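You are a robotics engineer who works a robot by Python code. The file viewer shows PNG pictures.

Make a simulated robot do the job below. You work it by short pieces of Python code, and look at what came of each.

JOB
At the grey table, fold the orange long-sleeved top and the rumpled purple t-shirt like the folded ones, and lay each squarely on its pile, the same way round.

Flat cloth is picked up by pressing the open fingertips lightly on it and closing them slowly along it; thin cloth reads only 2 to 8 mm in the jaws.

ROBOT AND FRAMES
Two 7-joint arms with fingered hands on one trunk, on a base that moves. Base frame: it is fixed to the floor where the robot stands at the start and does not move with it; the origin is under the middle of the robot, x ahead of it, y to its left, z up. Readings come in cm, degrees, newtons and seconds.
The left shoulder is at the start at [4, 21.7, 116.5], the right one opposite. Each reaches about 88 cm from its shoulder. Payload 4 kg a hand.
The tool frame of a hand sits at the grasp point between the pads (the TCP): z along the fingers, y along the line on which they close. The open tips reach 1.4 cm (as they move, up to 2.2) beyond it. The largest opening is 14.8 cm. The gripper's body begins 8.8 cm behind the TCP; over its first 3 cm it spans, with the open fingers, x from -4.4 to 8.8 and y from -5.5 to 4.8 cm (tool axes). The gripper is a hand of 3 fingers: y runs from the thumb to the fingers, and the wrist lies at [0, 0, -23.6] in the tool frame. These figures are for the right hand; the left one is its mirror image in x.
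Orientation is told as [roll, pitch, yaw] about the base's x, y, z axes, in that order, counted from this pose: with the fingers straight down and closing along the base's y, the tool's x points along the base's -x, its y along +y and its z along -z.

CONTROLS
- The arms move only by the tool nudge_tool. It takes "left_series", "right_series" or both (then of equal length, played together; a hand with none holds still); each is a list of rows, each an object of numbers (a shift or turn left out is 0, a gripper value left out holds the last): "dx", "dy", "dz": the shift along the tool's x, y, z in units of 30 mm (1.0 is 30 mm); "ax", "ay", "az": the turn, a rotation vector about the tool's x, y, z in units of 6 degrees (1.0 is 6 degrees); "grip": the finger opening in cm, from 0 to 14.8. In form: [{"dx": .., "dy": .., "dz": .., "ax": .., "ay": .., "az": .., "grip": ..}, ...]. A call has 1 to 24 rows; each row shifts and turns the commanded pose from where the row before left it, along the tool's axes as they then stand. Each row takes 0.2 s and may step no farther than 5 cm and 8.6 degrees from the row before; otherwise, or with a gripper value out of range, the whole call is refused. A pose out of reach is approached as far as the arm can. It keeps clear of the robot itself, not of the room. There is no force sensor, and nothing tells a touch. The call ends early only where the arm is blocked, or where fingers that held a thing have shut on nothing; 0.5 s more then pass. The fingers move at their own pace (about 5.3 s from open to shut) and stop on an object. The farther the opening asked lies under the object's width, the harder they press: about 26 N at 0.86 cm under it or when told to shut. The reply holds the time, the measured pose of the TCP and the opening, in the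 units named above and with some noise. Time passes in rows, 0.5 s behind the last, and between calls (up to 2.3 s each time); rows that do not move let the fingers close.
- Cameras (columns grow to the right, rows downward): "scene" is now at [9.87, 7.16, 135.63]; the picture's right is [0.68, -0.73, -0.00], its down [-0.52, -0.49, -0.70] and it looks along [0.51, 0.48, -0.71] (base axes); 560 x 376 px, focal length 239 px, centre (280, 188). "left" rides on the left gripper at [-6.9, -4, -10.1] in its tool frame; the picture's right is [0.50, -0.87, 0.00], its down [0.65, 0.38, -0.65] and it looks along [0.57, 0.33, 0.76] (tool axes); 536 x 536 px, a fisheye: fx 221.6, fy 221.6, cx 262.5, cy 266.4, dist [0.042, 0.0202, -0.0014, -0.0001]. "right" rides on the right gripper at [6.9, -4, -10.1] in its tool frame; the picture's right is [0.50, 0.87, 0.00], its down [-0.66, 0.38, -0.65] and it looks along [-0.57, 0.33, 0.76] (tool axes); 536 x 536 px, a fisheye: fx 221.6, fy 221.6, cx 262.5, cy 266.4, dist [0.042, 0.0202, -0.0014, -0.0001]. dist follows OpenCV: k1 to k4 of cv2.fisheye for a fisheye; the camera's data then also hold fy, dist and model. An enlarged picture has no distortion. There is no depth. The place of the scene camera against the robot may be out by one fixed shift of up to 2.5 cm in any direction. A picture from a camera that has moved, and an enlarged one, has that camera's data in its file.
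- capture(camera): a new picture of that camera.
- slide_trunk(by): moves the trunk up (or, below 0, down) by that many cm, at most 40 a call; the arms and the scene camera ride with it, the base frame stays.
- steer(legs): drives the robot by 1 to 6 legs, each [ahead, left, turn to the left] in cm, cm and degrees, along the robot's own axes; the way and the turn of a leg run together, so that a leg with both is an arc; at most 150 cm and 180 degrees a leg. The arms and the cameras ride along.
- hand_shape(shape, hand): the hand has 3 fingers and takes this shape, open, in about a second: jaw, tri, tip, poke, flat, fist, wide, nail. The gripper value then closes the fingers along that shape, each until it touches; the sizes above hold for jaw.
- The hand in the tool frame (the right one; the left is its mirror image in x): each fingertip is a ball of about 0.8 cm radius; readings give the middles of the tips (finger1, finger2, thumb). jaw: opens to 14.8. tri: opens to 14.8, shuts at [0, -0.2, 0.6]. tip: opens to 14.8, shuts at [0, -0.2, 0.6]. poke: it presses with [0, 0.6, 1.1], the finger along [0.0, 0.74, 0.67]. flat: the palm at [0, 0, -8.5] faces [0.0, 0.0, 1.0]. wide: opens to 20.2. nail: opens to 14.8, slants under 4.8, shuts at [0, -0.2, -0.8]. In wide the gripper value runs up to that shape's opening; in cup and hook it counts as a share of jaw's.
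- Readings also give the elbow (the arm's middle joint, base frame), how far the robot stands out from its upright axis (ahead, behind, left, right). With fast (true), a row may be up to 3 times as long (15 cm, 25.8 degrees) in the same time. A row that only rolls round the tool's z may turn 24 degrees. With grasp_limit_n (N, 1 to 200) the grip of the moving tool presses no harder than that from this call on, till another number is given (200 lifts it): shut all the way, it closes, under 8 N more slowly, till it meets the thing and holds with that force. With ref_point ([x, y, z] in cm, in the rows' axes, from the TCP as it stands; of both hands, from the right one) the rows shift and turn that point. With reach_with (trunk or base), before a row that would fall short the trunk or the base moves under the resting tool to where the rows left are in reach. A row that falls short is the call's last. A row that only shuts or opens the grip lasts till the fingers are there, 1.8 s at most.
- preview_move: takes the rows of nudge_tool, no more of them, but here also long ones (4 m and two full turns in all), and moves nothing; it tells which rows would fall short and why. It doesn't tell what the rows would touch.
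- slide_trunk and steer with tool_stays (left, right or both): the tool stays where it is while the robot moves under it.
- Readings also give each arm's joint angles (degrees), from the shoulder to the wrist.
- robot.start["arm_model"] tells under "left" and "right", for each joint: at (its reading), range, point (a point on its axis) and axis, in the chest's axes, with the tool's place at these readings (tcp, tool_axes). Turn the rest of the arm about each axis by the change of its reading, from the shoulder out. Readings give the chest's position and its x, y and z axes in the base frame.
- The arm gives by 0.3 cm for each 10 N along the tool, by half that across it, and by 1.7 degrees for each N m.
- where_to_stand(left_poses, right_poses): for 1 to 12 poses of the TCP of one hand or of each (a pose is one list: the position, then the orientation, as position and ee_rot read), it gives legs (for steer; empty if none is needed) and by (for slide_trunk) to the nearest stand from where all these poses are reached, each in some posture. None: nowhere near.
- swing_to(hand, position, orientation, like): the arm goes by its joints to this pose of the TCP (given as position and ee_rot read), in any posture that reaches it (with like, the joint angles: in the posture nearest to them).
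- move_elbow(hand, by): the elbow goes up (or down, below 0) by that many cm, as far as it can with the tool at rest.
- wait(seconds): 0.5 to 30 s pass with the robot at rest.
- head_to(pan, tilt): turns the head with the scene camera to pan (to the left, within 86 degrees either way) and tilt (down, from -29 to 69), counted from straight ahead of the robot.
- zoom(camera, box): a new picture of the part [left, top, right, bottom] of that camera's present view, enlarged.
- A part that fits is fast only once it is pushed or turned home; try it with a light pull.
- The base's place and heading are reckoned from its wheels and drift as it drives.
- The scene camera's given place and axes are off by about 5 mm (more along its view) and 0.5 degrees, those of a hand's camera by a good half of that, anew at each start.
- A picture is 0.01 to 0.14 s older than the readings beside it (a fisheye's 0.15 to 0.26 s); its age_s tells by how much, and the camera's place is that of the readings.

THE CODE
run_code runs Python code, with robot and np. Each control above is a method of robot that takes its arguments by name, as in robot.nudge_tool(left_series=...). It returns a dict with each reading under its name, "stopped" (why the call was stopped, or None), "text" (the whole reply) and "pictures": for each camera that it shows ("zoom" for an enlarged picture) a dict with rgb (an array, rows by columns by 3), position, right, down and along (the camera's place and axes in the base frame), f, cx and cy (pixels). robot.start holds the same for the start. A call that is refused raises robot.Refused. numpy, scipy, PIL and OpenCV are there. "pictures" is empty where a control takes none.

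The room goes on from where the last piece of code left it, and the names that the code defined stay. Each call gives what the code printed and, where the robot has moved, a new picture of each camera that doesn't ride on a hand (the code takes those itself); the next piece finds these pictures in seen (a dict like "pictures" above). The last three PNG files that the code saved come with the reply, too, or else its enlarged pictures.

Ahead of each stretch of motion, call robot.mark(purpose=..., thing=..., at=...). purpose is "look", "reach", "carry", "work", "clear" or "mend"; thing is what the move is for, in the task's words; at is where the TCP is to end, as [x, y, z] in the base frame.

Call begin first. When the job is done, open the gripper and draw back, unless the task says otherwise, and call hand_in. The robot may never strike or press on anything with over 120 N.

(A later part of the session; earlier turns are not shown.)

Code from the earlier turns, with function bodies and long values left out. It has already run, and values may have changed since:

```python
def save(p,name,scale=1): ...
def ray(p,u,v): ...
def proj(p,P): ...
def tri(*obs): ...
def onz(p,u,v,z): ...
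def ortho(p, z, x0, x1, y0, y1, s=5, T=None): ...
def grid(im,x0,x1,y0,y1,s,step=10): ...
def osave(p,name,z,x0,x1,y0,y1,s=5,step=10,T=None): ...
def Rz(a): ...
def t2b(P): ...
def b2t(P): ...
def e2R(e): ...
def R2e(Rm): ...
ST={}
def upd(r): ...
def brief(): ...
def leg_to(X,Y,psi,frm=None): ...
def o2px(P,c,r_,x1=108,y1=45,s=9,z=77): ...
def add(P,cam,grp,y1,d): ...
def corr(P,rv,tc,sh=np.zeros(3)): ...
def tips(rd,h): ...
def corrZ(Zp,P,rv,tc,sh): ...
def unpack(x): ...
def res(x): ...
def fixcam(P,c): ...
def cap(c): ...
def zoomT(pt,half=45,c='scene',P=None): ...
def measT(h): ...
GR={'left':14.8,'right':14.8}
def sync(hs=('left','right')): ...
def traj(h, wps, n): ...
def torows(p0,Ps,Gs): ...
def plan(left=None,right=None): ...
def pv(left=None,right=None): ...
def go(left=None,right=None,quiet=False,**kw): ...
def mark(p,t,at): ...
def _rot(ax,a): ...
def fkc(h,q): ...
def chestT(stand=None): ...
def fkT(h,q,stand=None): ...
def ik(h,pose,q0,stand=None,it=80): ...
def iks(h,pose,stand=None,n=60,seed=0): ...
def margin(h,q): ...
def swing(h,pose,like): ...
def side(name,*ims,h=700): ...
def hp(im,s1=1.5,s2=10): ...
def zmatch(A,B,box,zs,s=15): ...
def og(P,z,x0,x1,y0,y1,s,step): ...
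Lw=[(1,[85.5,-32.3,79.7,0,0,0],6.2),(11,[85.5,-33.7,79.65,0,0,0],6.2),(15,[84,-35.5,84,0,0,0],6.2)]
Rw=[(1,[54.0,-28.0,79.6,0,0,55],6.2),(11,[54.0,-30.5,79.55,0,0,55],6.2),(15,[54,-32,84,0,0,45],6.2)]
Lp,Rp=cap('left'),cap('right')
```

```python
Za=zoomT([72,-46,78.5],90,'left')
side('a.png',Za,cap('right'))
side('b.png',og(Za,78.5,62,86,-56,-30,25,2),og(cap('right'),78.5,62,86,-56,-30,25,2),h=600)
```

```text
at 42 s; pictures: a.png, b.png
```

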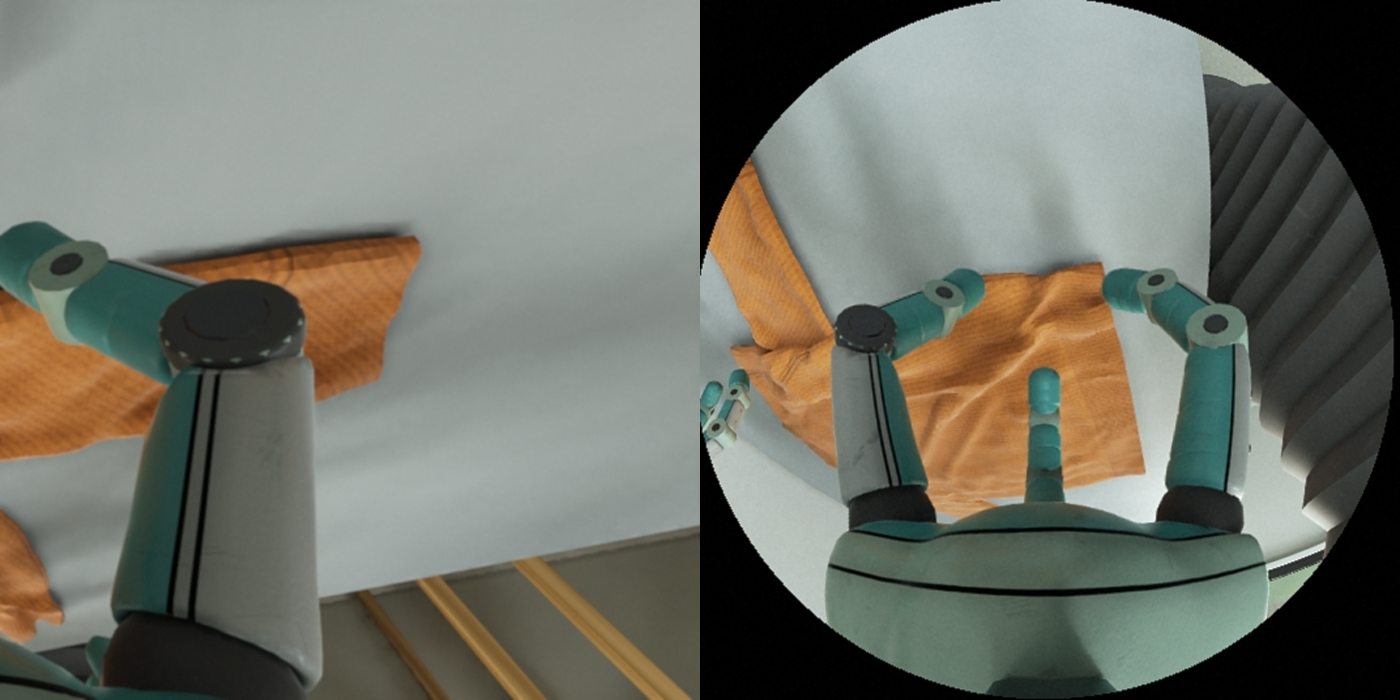

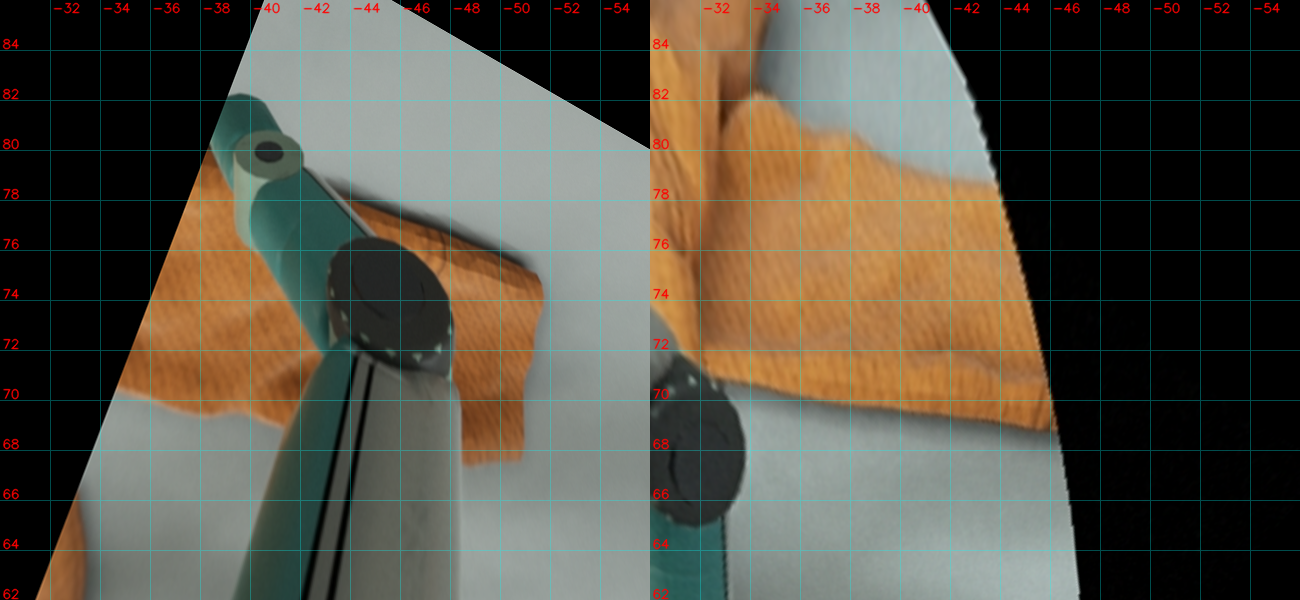

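```python
Lw=[(3,[82.5,-36.5,84.5,0,0,-1],6.0),(9,[72.6,-46.3,83,0,0,-8],5.9),(13,[72.4,-46.6,79.45,0,0,-8],5.9)]
Rw=[(6,[48.5,-39,85,0,0,20],6.2)]
r=pv(Lw,Rw)
if 'every row' in r['text']:
    mark('reach','orange top, right cuff',[72.4,-46.6,79.5])
    go(Lw,Rw)
    A=zoomT([72.4,-46.6,78.3],110,'left')
    go(left=[(1,[72.4,-46.6,79.48,0,0,-8],0),(12,[72.4,-46.4,79.48,0,0,-8],0)])
    side('a.png',A,zoomT([72.4,-46.6,78.3],110,'left'))
```

```text
left max step 3.2 max turn 1.6
right max step 2.2 max turn 6.0
every row is in reach
left fingertips at the last pose, as now bent (base frame): [[87.9, -9.4, 78.9], [81.5, -11.4, 78.8], [86.3, -16.2, 78.8]]
right fingertips at the last pose, as now bent (base frame): [[56.6, -16.4, 84.4], [61.3, -11.7, 84.4], [63.0, -18.2, 84.4]]
left T [ 72.36 -46.68  79.73] [ 0.  -0.2 -7.8] w 5.99 q [89.4, 15.7, -101.3, 64.2, -114.4, 94.8, -43.7] elb [ 65. -20. 108.]
right T [ 48.49 -39.03  84.98] [ 0.  -0.3 20.1] w 6.22 q [91.2, 9.3, -92.6, 114.0, -123.8, 105.5, 106.8] elb [ 36. -64. 110.]
t 45.5 base T [ 15.9 -20.6] -34.3 chest z 109.41 stopped None
left err [-0.04 -0.08  0.28  0.   -0.2   0.2 ] tips [[-3.28, 1.9, 0.54], [3.29, 1.86, 0.61], [0.03, -3.66, 0.64]]
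right err [-0.01 -0.03 -0.02  0.   -0.3   0.1 ] tips [[3.39, 1.87, 0.61], [-3.35, 1.92, 0.57], [0.02, -3.84, 0.6]]
left T [ 72.4  -46.54  79.78] [ 0.1 -0.2 -7.8] w 0.08 q [89.5, 15.9, -101.4, 64.6, -114.4, 94.9, -43.6] elb [ 66. -20. 109.]
right T [ 48.45 -39.06  84.99] [ 0.  -0.3 20.1] w 6.22 q [91.2, 9.3, -92.6, 114.1, -123.8, 105.5, 106.9] elb [ 36. -64. 110.]
t 50.7 base T [ 15.9 -20.6] -34.3 chest z 109.4 stopped None
left err [-0.   -0.14  0.3   0.1  -0.2   0.2 ] tips [[-0.99, 0.51, 0.62], [0.58, 0.46, 0.7], [-0.05, -0.83, 0.59]]
at 51 s; pictures: scene, a.png
```

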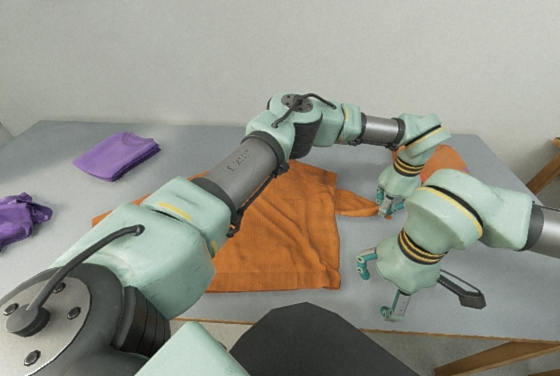

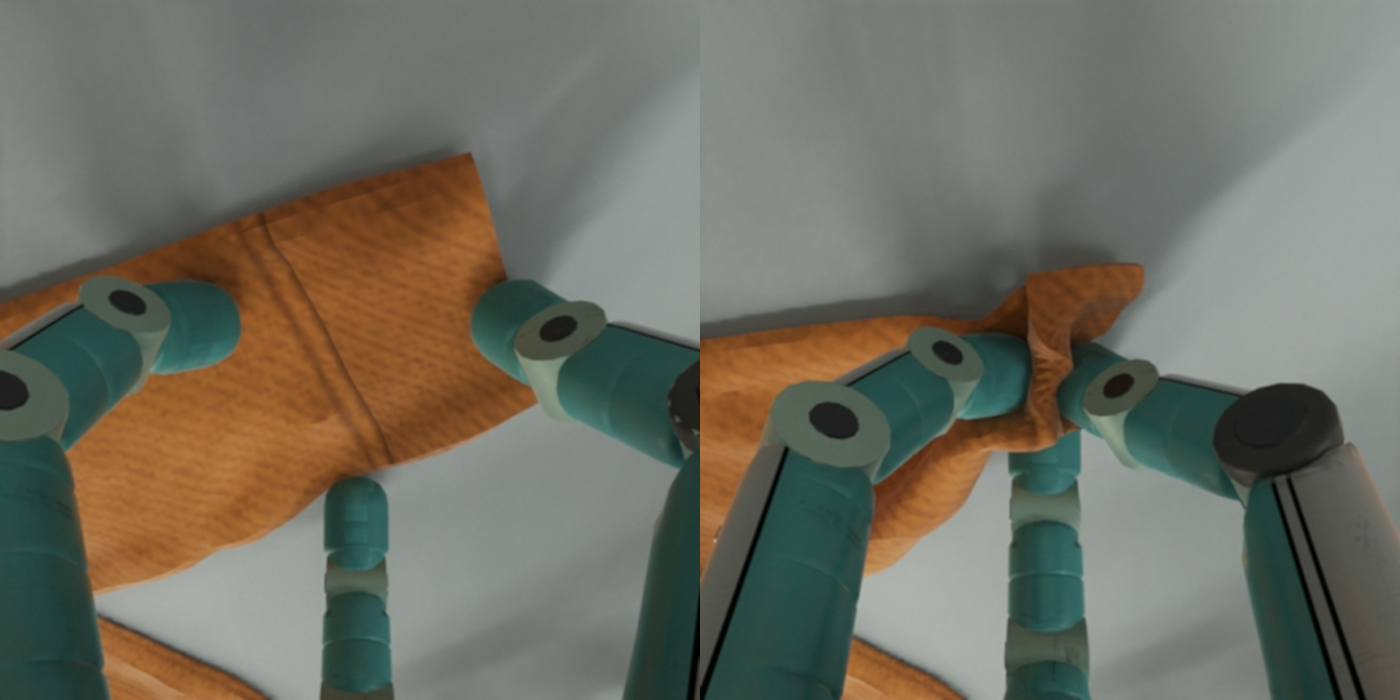

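```python
GR['left']=0
Lw=[(4,[72,-46.6,85,0,0,-10]),(10,[69.5,-43,96,0,0,-22]),(15,[68,-33,102,0,0,-30])]
Rw=[(9,[48.5,-39,85,0,0,20]),(15,[53.5,-34.5,84,0,0,5])]
r=pv(Lw,Rw)
if 'every row' in r['text']:
    mark('work','orange top, fold right side in by the sleeve',[68,-33,102])
    go(Lw,Rw)
    side('a.png',cap('left'),cap('right'))
    side('b.png',og(cap('right'),78.5,44,74,-42,-16,25,2),og(cap('scene'),78.5,44,100,-50,6,12,5),h=750)
```

```text
left max step 3.1 max turn 2.4
right max step 1.6 max turn 3.6
every row is in reach
left fingertips at the last pose, as now bent (base frame): [[76.6, -1.4, 101.4], [75.0, -1.2, 101.3], [75.5, -2.6, 101.4]]
right fingertips at the last pose, as now bent (base frame): [[59.1, -9.2, 83.4], [64.9, -5.9, 83.4], [64.9, -12.6, 83.4]]
left T [ 68.   -33.02 102.03] [  0.1   0.  -30.2] w 0.1 q [116.9, 36.4, -100.6, 95.8, -106.3, 114.7, -65.6] elb [ 66.  -5. 123.]
right T [ 53.47 -34.53  84.01] [-0.  -0.2  5.2] w 6.22 q [89.0, -0.5, -91.8, 100.9, -125.9, 107.1, 117.7] elb [ 39. -59. 109.]
t 54.3 base T [ 15.9 -20.6] -34.3 chest z 109.36 stopped None
left err [-0.   -0.02  0.03  0.1   0.   -0.2 ] tips [[-1.01, 0.55, 0.61], [0.58, 0.46, 0.7], [0.04, -0.79, 0.55]]
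right err [-0.03 -0.03  0.01 -0.   -0.2   0.2 ] tips [[3.39, 1.87, 0.61], [-3.35, 1.92, 0.57], [0.02, -3.84, 0.6]]
at 55 s; pictures: scene, a.png, b.png
```

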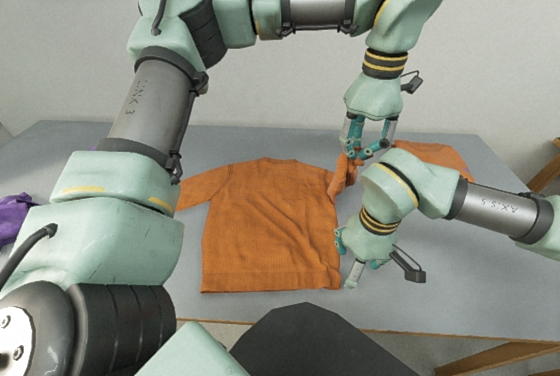

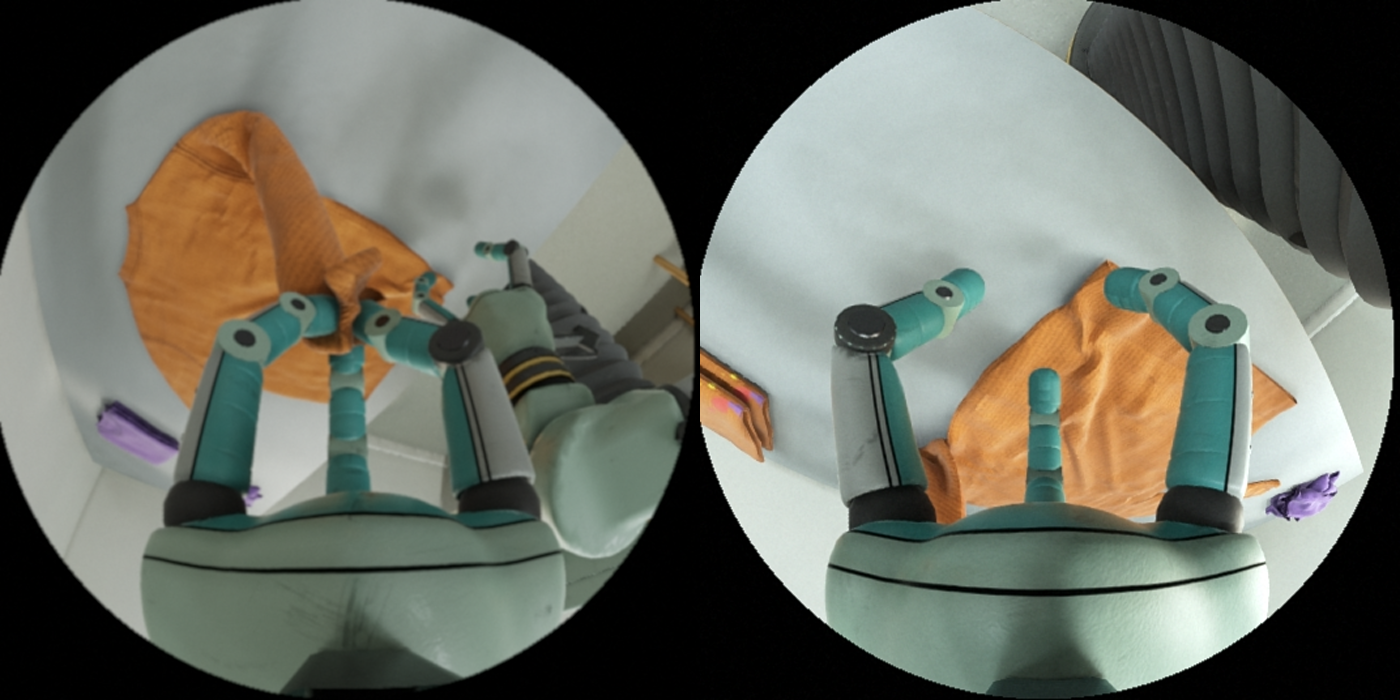

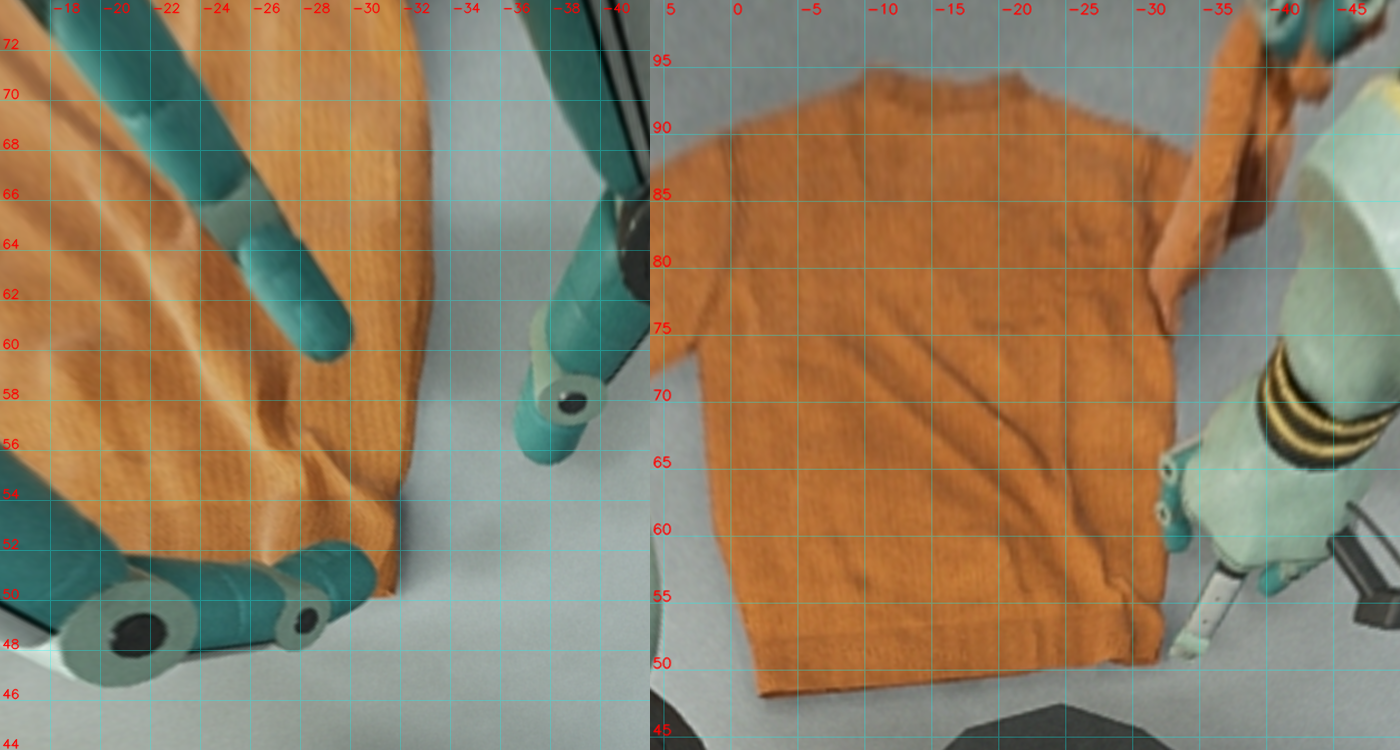

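```python
brief()
mark('reach','orange top, right hem corner',[54.4,-33.1,79.45])
go(right=[(3,[54.3,-33.3,81,0,0,-5]),(6,[54.4,-33.1,79.42,0,0,-6])],quiet=True)
A=zoomT([54.4,-32,78.3],110,'right'); print(measT('right').round(2),ST['right_fingertips'])
go(right=[(1,[54.45,-33.05,79.45,0,0,-6],0),(11,[55.4,-31.7,79.45,0,0,-6],0),(13,[55.4,-31.7,79.45,0,0,-6],0)])
side('a.png',A,zoomT([55.4,-31.7,78.3],110,'right'))
side('b.png',zoomT([54,-30,79],45),h=500)
```

```text
left T [ 68.   -33.02 102.03] [  0.1   0.  -30.2] w 0.1 q [116.9, 36.4, -100.6, 95.8, -106.3, 114.7, -65.6] elb [ 66.  -5. 123.]
right T [ 53.47 -34.53  84.01] [-0.  -0.2  5.2] w 6.22 q [89.0, -0.5, -91.8, 100.9, -125.9, 107.1, 117.7] elb [ 39. -59. 109.]
t 54.3 base T [ 15.9 -20.6] -34.3 chest z 109.36 stopped None
[ 54.4  -33.11  79.62   0.1   -0.1   -6.  ] [[3.39, 1.87, 0.61], [-3.32, 1.89, 0.49], [0.02, -3.84, 0.6]]
left T [ 67.98 -33.04 102.04] [  0.1   0.  -30.2] w 0.11 q [116.9, 36.4, -100.6, 95.6, -106.3, 114.6, -65.8] elb [ 66.  -5. 123.]
right T [ 55.4  -31.78  79.74] [-0.  -0.1 -6.1] w 0.0 q [83.4, -5.9, -93.6, 93.4, -130.6, 105.9, 127.8] elb [ 41. -56. 105.]
t 62.4 base T [ 15.9 -20.6] -34.3 chest z 109.36 stopped None
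right err [ 0.   -0.08  0.29 -0.   -0.1  -0.1 ] tips [[1.17, 0.85, 0.73], [-0.6, 0.49, 0.71], [-0.03, -0.23, 0.72]]
at 63 s; pictures: scene, a.png, b.png
```

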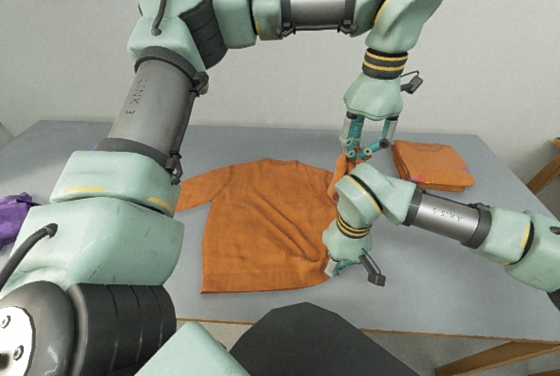

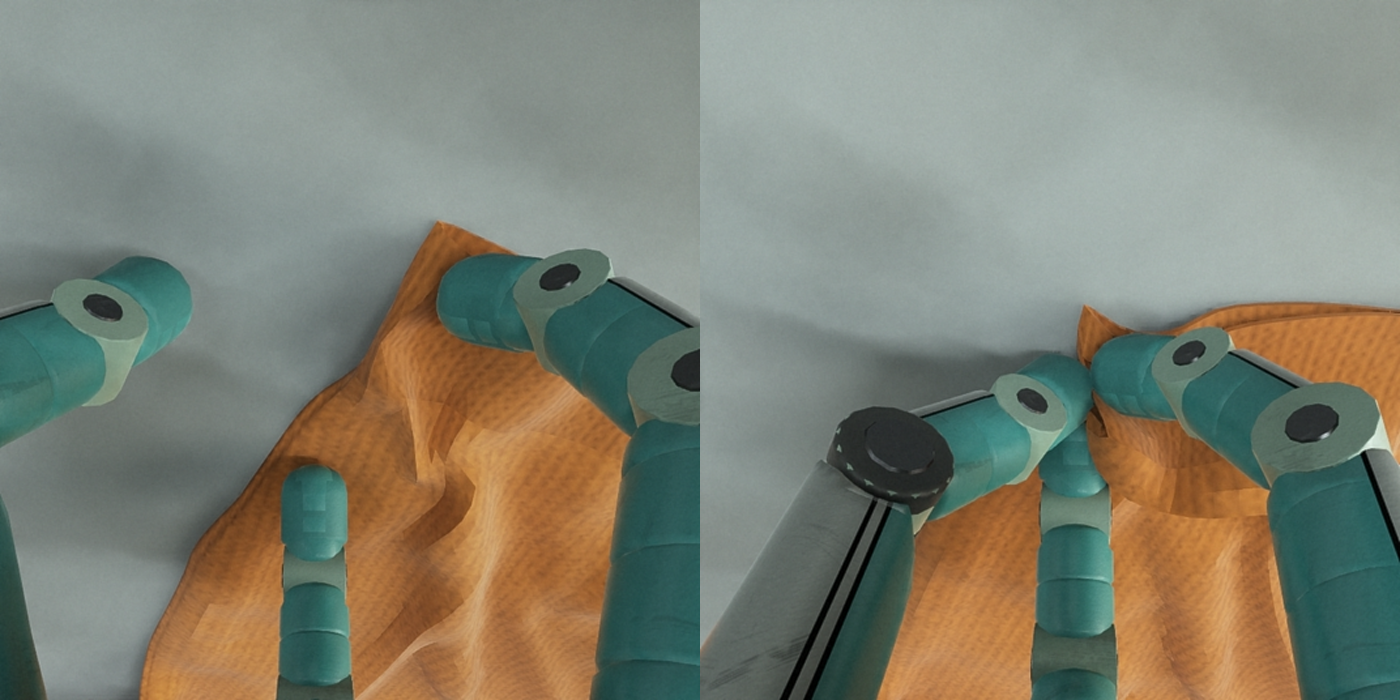

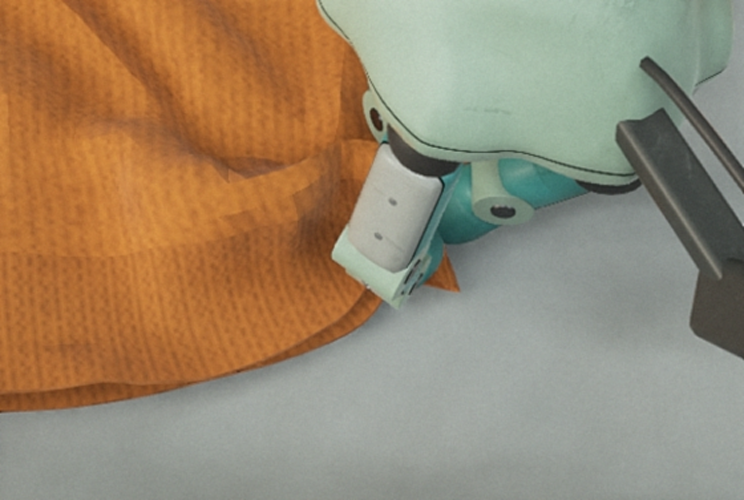

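```python
GR['right']=0
Lw=[(8,[66,-20,106,0,0,-35])]
Rw=[(4,[54.5,-30.8,83.5,0,0,-6]),(8,[53,-28,85.8,0,0,-6])]
r=pv(Lw,Rw)
if 'every row' in r['text']:
    mark('work','orange top, fold right side in',[52,-21.5,81.5])
    go(Lw,Rw)
    side('a.png',cap('left'),cap('right'))
    side('b.png',zoomT([70,-22,82],110),h=750)
```

```text
left max step 2.5 max turn 0.9
right max step 1.4 max turn 0.0
every row is in reach
left fingertips at the last pose, as now bent (base frame): [[69.3, 9.8, 105.4], [67.8, 9.7, 105.3], [68.2, 8.5, 105.5]]
right fingertips at the last pose, as now bent (base frame): [[58.5, -3.1, 85.1], [60.3, -2.8, 85.1], [59.9, -3.7, 85.1]]
left T [ 66.01 -19.98 106.02] [  0.    0.1 -34.9] w 0.12 q [129.3, 54.3, -103.5, 110.9, -105.6, 123.8, -77.4] elb [ 63.   7. 124.]
right T [ 52.99 -28.03  85.84] [ 0.  0. -6.] w 0.0 q [89.1, -9.3, -88.7, 98.5, -127.3, 111.6, 133.0] elb [ 42. -54. 109.]
t 68.1 base T [ 15.9 -20.6] -34.3 chest z 109.36 stopped None
left err [0.01 0.02 0.02 0.   0.1  0.1 ] tips [[-0.89, 0.76, 0.65], [0.65, 0.52, 0.73], [0.01, -0.72, 0.48]]
right err [-0.01 -0.03  0.04  0.    0.    0.  ] tips [[1.17, 0.85, 0.73], [-0.6, 0.49, 0.71], [-0.03, -0.23, 0.72]]
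at 69 s; pictures: scene, a.png, b.png
```

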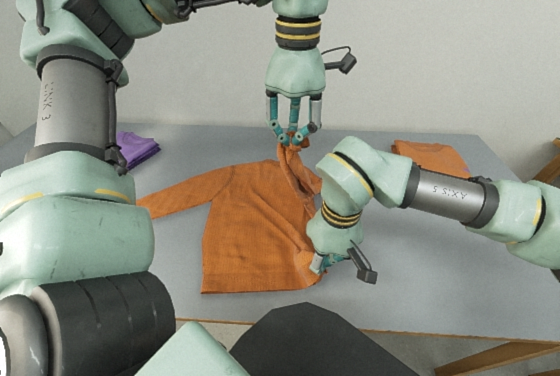

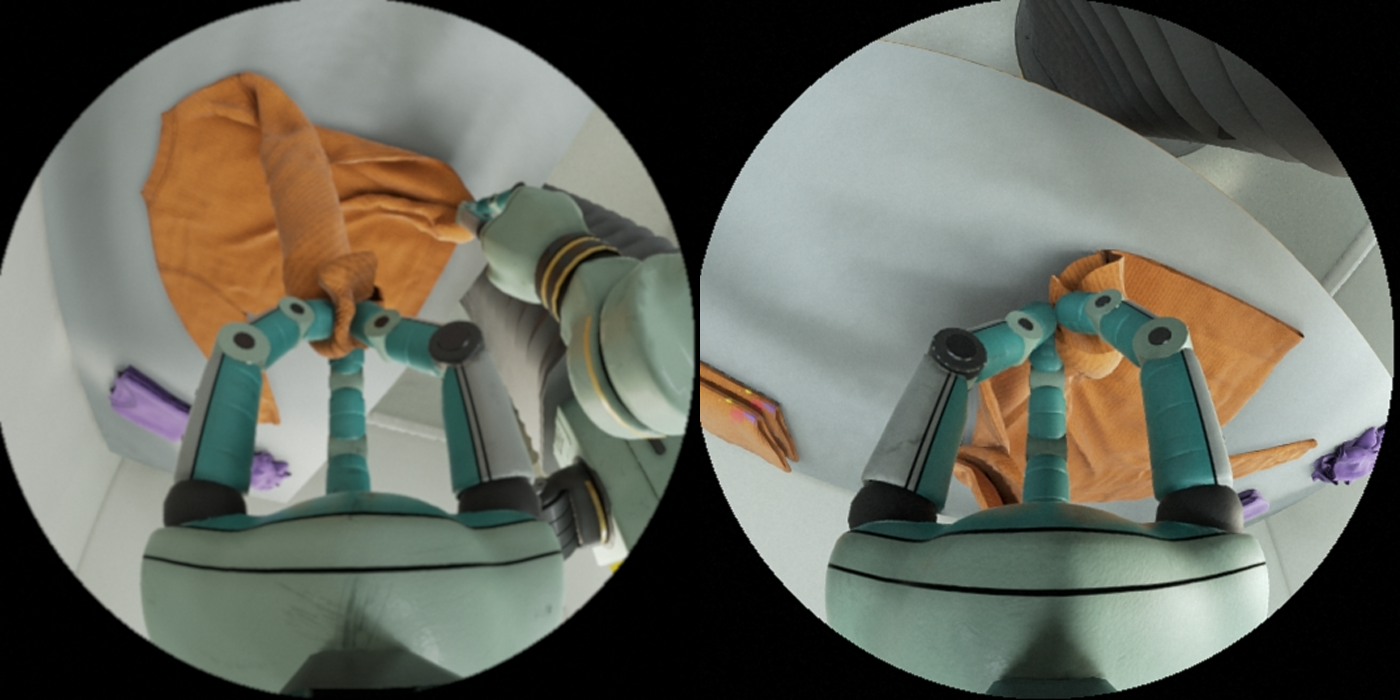

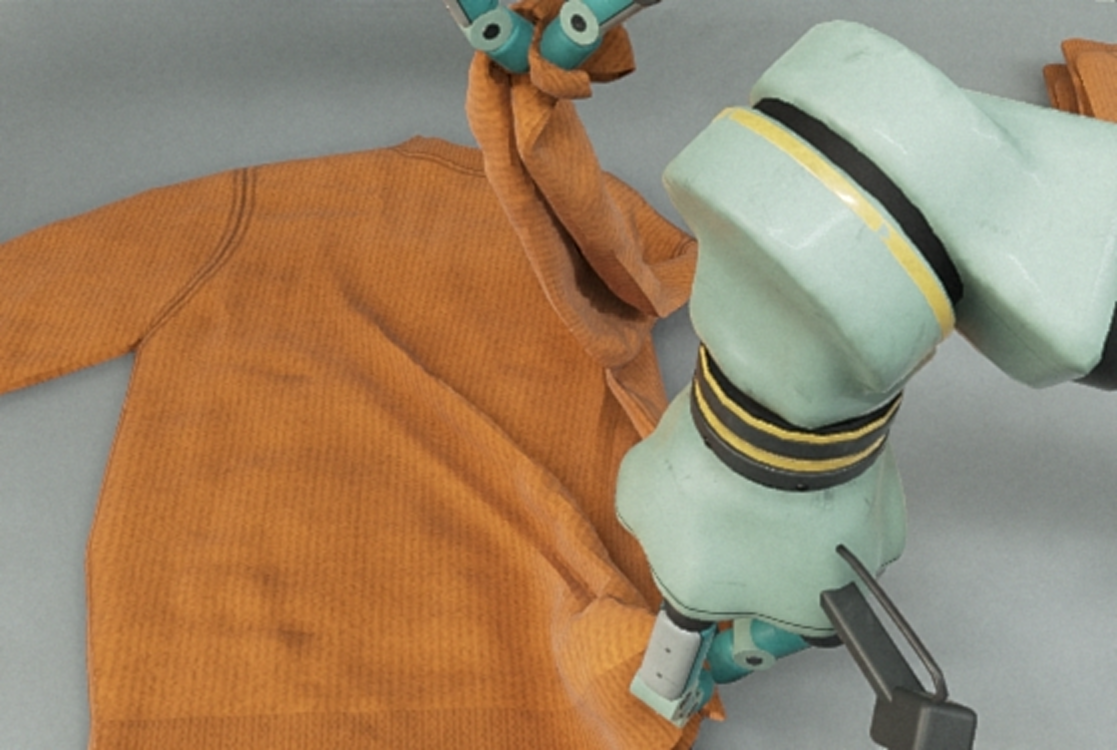

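```python
Lw=[(6,[64,-8,102.5,0,0,-38]),(12,[63.5,0.5,94,0,0,-40])]
Rw=[(6,[52.3,-24.5,85,0,0,-6]),(12,[52,-22,82,0,0,-6])]
r=pv(Lw,Rw)
if 'every row' in r['text']:
    go(Lw,Rw)
    side('a.png',cap('left'),cap('right'))
    side('b.png',og(cap('left'),79,44,100,-40,6,12,5),og(cap('right'),79,44,100,-40,6,12,5),og(cap('scene'),79,44,100,-40,6,12,5),h=672)
```

```text
left max step 2.8 max turn 0.7
right max step 0.9 max turn 0.0
every row is in reach
left fingertips at the last pose, as now bent (base frame): [[58.6, 27.3, 93.4], [57.2, 27.5, 93.3], [57.4, 26.2, 93.5]]
right fingertips at the last pose, as now bent (base frame): [[55.0, 1.9, 81.3], [56.8, 2.2, 81.3], [56.5, 1.4, 81.3]]
left T [63.54  0.45 94.07] [  0.2  -0.1 -39.8] w 0.13 q [136.4, 94.8, -114.1, 131.7, -131.6, 139.7, -109.4] elb [ 53.  25. 108.]
right T [ 51.97 -21.98  82.  ] [ 0.  -0.1 -6. ] w 0.0 q [84.4, -17.3, -92.0, 95.3, -131.0, 109.6, 139.0] elb [ 43. -49. 106.]
t 74.1 base T [ 15.9 -20.6] -34.3 chest z 109.36 stopped None
left err [ 0.04 -0.05  0.07  0.2  -0.1   0.2 ] tips [[-0.82, 0.71, 0.59], [0.6, 0.32, 0.71], [0.01, -0.72, 0.48]]
right err [-0.03  0.02  0.    0.   -0.1   0.  ] tips [[1.17, 0.85, 0.73], [-0.6, 0.49, 0.71], [-0.03, -0.23, 0.72]]
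at 75 s; pictures: scene, a.png, b.png
```

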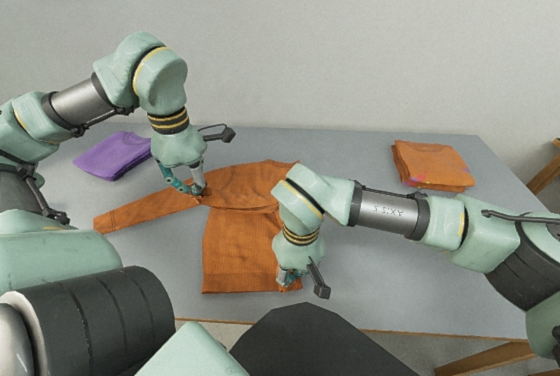

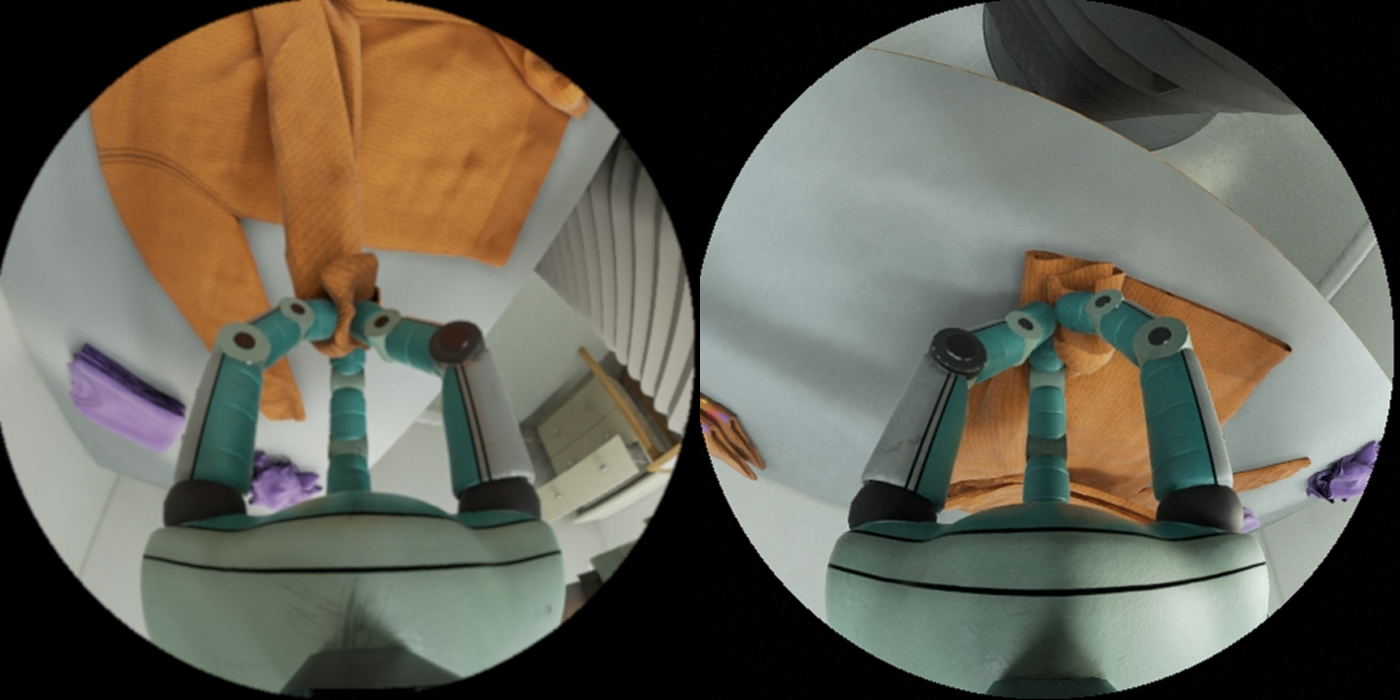

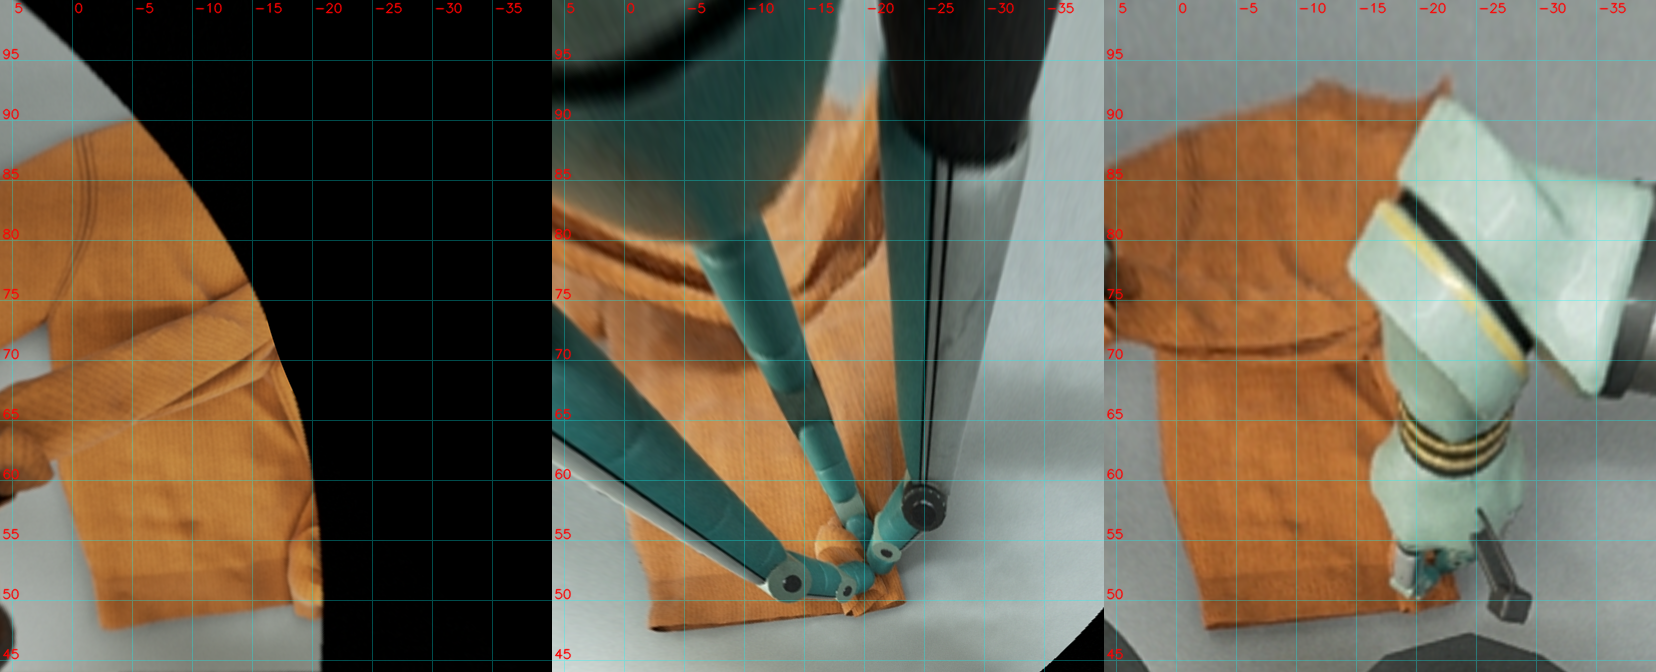

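```python
side('a.png',zoomT([53,-21,80],90,'right'),zoomT([70,-20,80],90,'right'))
side('b.png',zoomT([56,-20,80],45),h=700)
side('c.png',zoomT([76,-16,80],55),h=700)
```

```text
at 75 s; pictures: a.png, b.png, c.png
```

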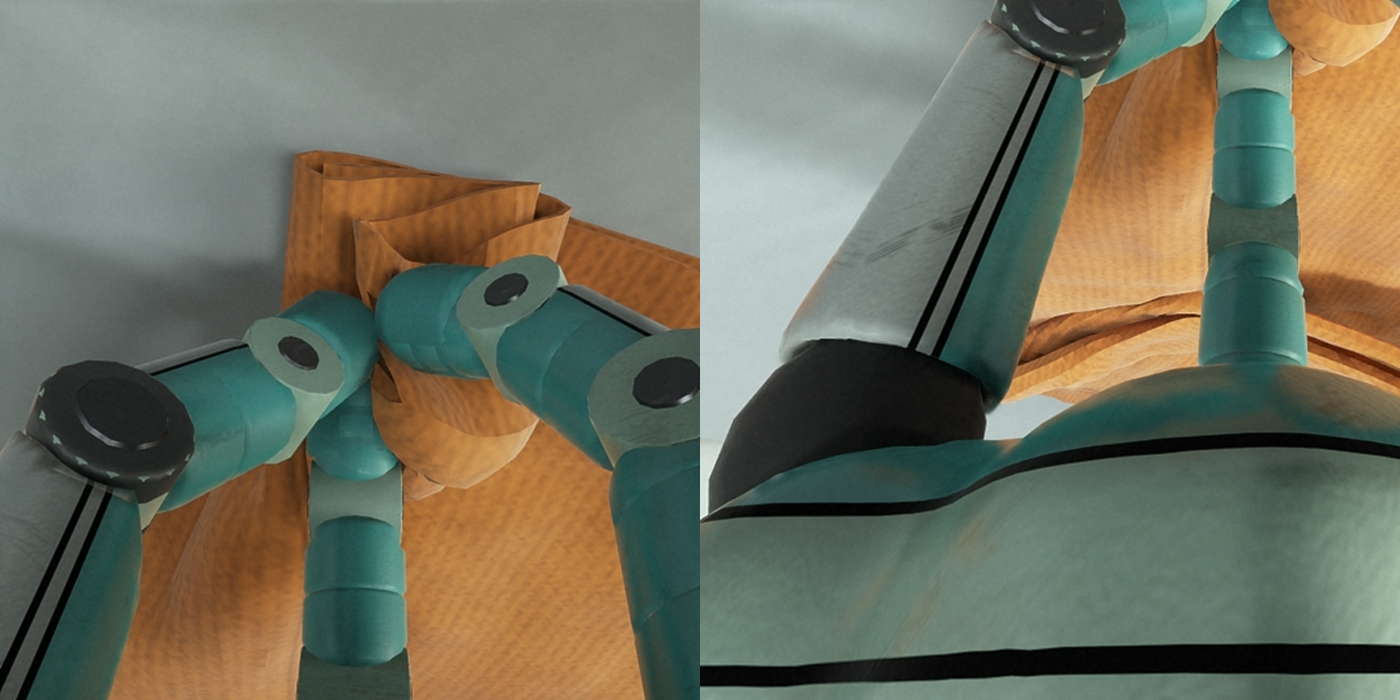

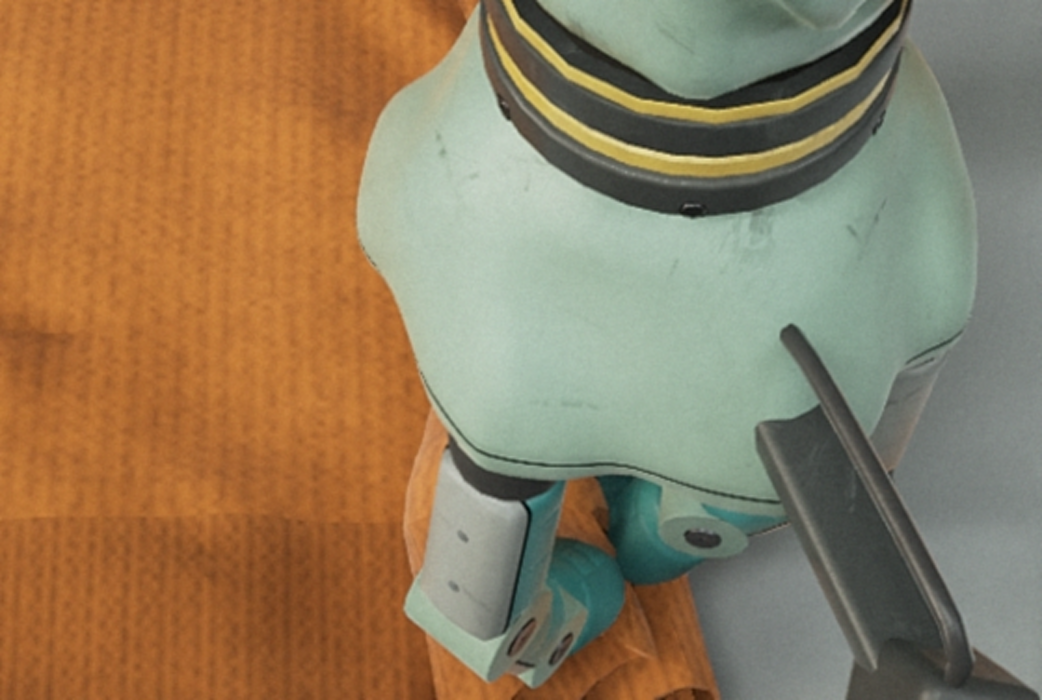

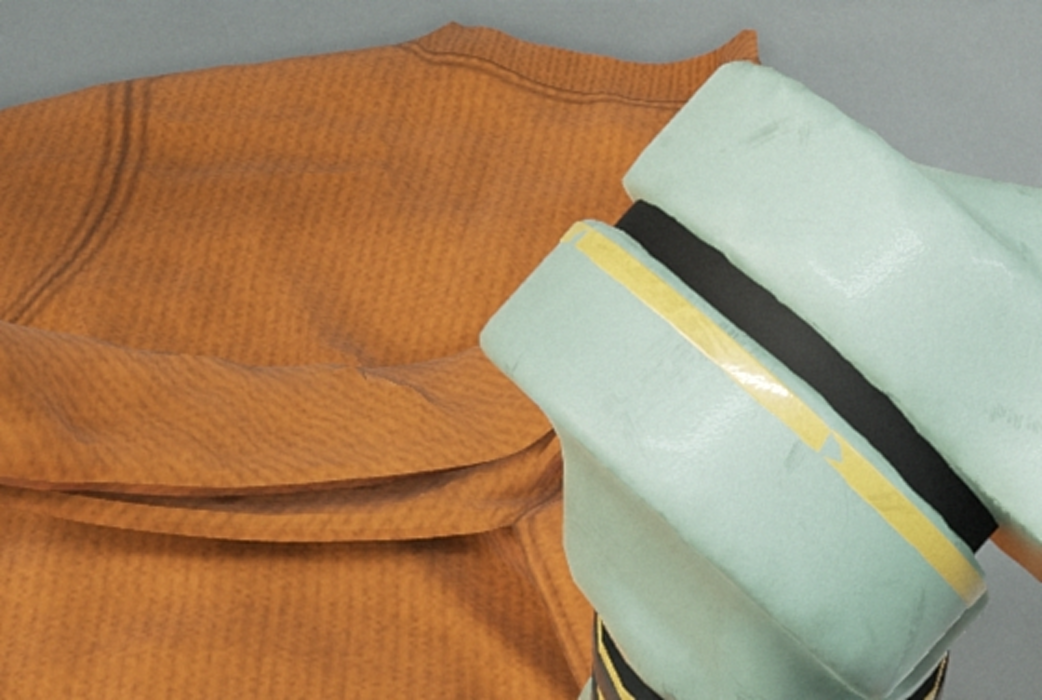

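```python
Lw=[(6,[66,-10,105,0,0,-38]),(11,[69,-23,110,0,0,-33]),(20,[70,-39,100,0,0,-25])]
Rw=[(5,[52,-22.5,85,0,0,-6]),(11,[52,-24.5,88.5,0,0,-6]),(20,[51.5,-34,80.3,0,0,-6])]
r=pv(Lw,Rw)
if 'every row' in r['text']:
    mark('mend','orange top, lay right side out again',[51.5,-34,80.3])
    go(Lw,Rw)
    side('a.png',cap('left'),cap('right'))
    side('b.png',og(cap('left'),78.6,44,100,-46,6,12,5),og(cap('scene'),78.6,44,100,-46,6,12,5),h=672)
```

```text
left max step 3.4 max turn 1.2
right max step 2.0 max turn 0.0
every row is in reach
left fingertips at the last pose, as now bent (base frame): [[80.7, -5.8, 99.4], [79.3, -6.1, 99.3], [79.9, -7.2, 99.5]]
right fingertips at the last pose, as now bent (base frame): [[59.6, -9.2, 79.6], [61.4, -8.9, 79.6], [61.0, -9.8, 79.6]]
left T [ 69.96 -39.04 100.06] [ -0.1  -0.1 -25.3] w 0.12 q [110.9, 27.8, -98.1, 83.0, -110.4, 115.0, -64.5] elb [ 66. -11. 121.]
right T [ 51.5  -34.03  80.28] [ 0.  0. -6.] w 0.0 q [83.3, 0.1, -93.0, 104.6, -132.0, 107.8, 131.9] elb [ 39. -59. 105.]
t 79.4 base T [ 15.9 -20.6] -34.3 chest z 109.38 stopped None
left err [-0.04 -0.04  0.06 -0.1  -0.1  -0.3 ] tips [[-0.89, 0.68, 0.56], [0.6, 0.32, 0.71], [0.01, -0.72, 0.48]]
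right err [ 0.   -0.03 -0.02  0.    0.    0.  ] tips [[1.17, 0.85, 0.73], [-0.6, 0.49, 0.71], [-0.03, -0.23, 0.72]]
at 80 s; pictures: scene, a.png, b.png
```

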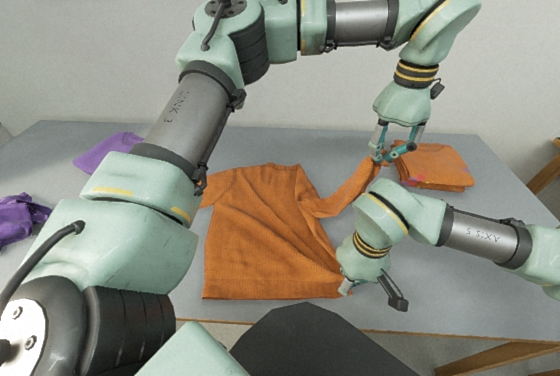

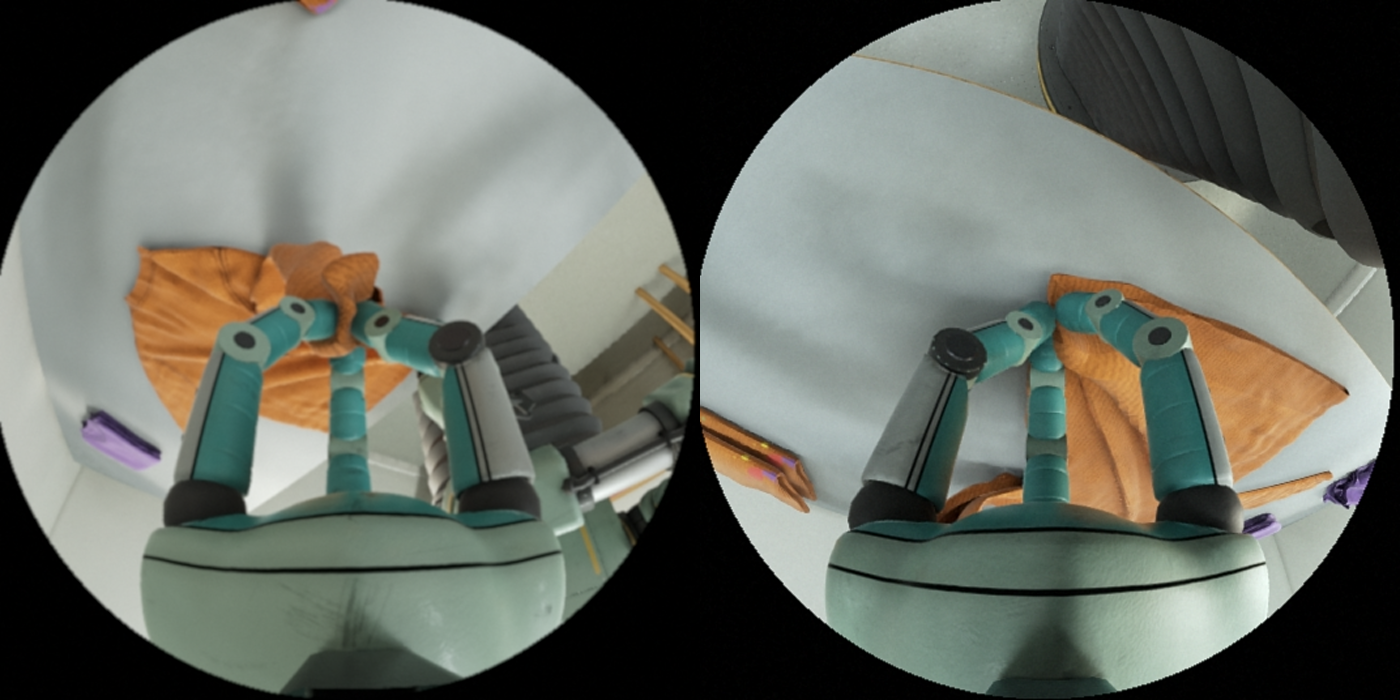

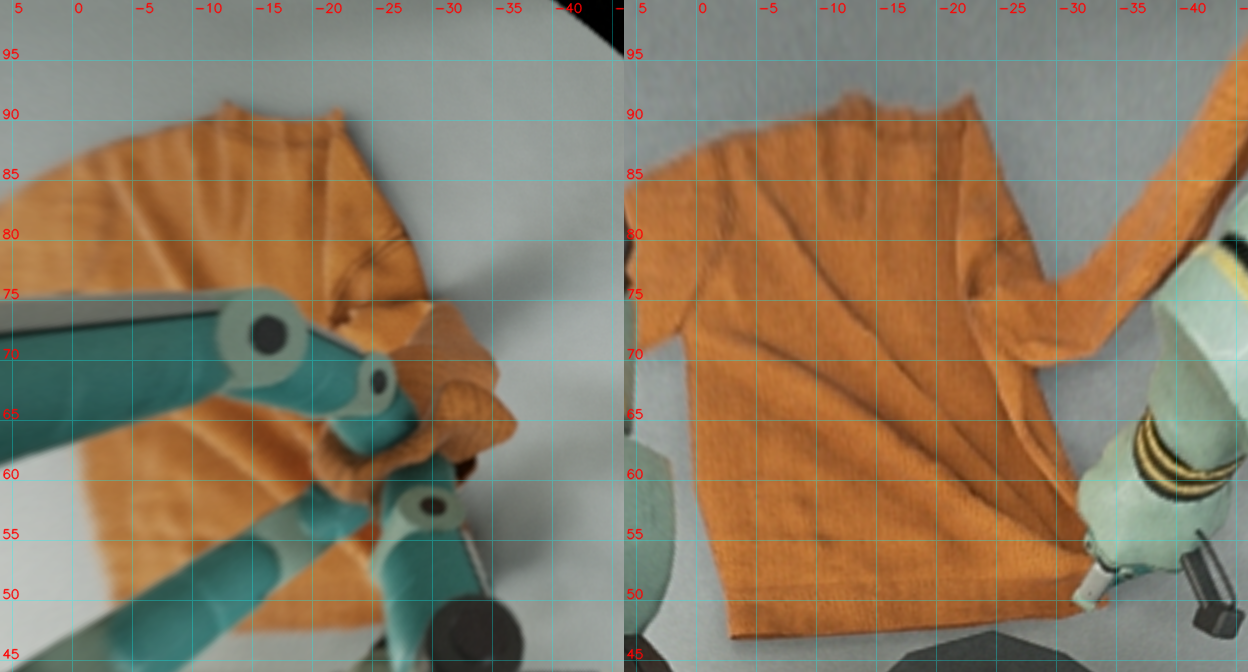

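```python
Lw=[(6,[70.5,-45.5,88,0,0,-10]),(11,[70.5,-48.5,79.9,0,0,-2])]
r=pv(Lw)
if 'every row' in r['text']:
    mark('mend','orange top, lay right sleeve down',[70.5,-48.5,79.9])
    go(Lw,quiet=True)
    go([(1,[70.5,-48.5,79.7,0,0,-2],5.6),(10,[70.5,-49.3,79.7,0,0,-2],5.6),(13,[71.5,-47.5,84,0,0,0],5.6),(20,[80,-32,86,0,0,5],5.6)])
    side('a.png',cap('left'),cap('right'))
    side('b.png',og(cap('left'),78.6,60,100,-56,-10,18,5),og(cap('scene'),78.6,44,100,-56,6,12,5),h=720)
```

```text
left max step 3.0 max turn 3.3
every row is in reach
left fingertips at the last pose, as now bent (base frame): [[84.9, -13.9, 79.3], [83.5, -14.6, 79.2], [84.6, -15.5, 79.4]]
left T [ 79.97 -32.09  86.07] [-0.1  0.1  4.9] w 5.54 q [95.1, 37.2, -98.6, 75.9, -117.1, 103.2, -44.7] elb [ 68.  -6. 112.]
right T [ 51.51 -34.02  80.29] [ 0.  0. -6.] w 0.0 q [83.2, 0.2, -93.0, 104.7, -132.1, 107.7, 131.9] elb [ 39. -59. 105.]
t 90.0 base T [ 15.9 -20.6] -34.3 chest z 109.5 stopped None
left err [-0.03 -0.09  0.07 -0.1   0.1  -0.1 ] tips [[-3.11, 1.81, 0.56], [3.07, 1.8, 0.56], [0.03, -3.57, 0.62]]
at 90 s; pictures: scene, a.png, b.png
```

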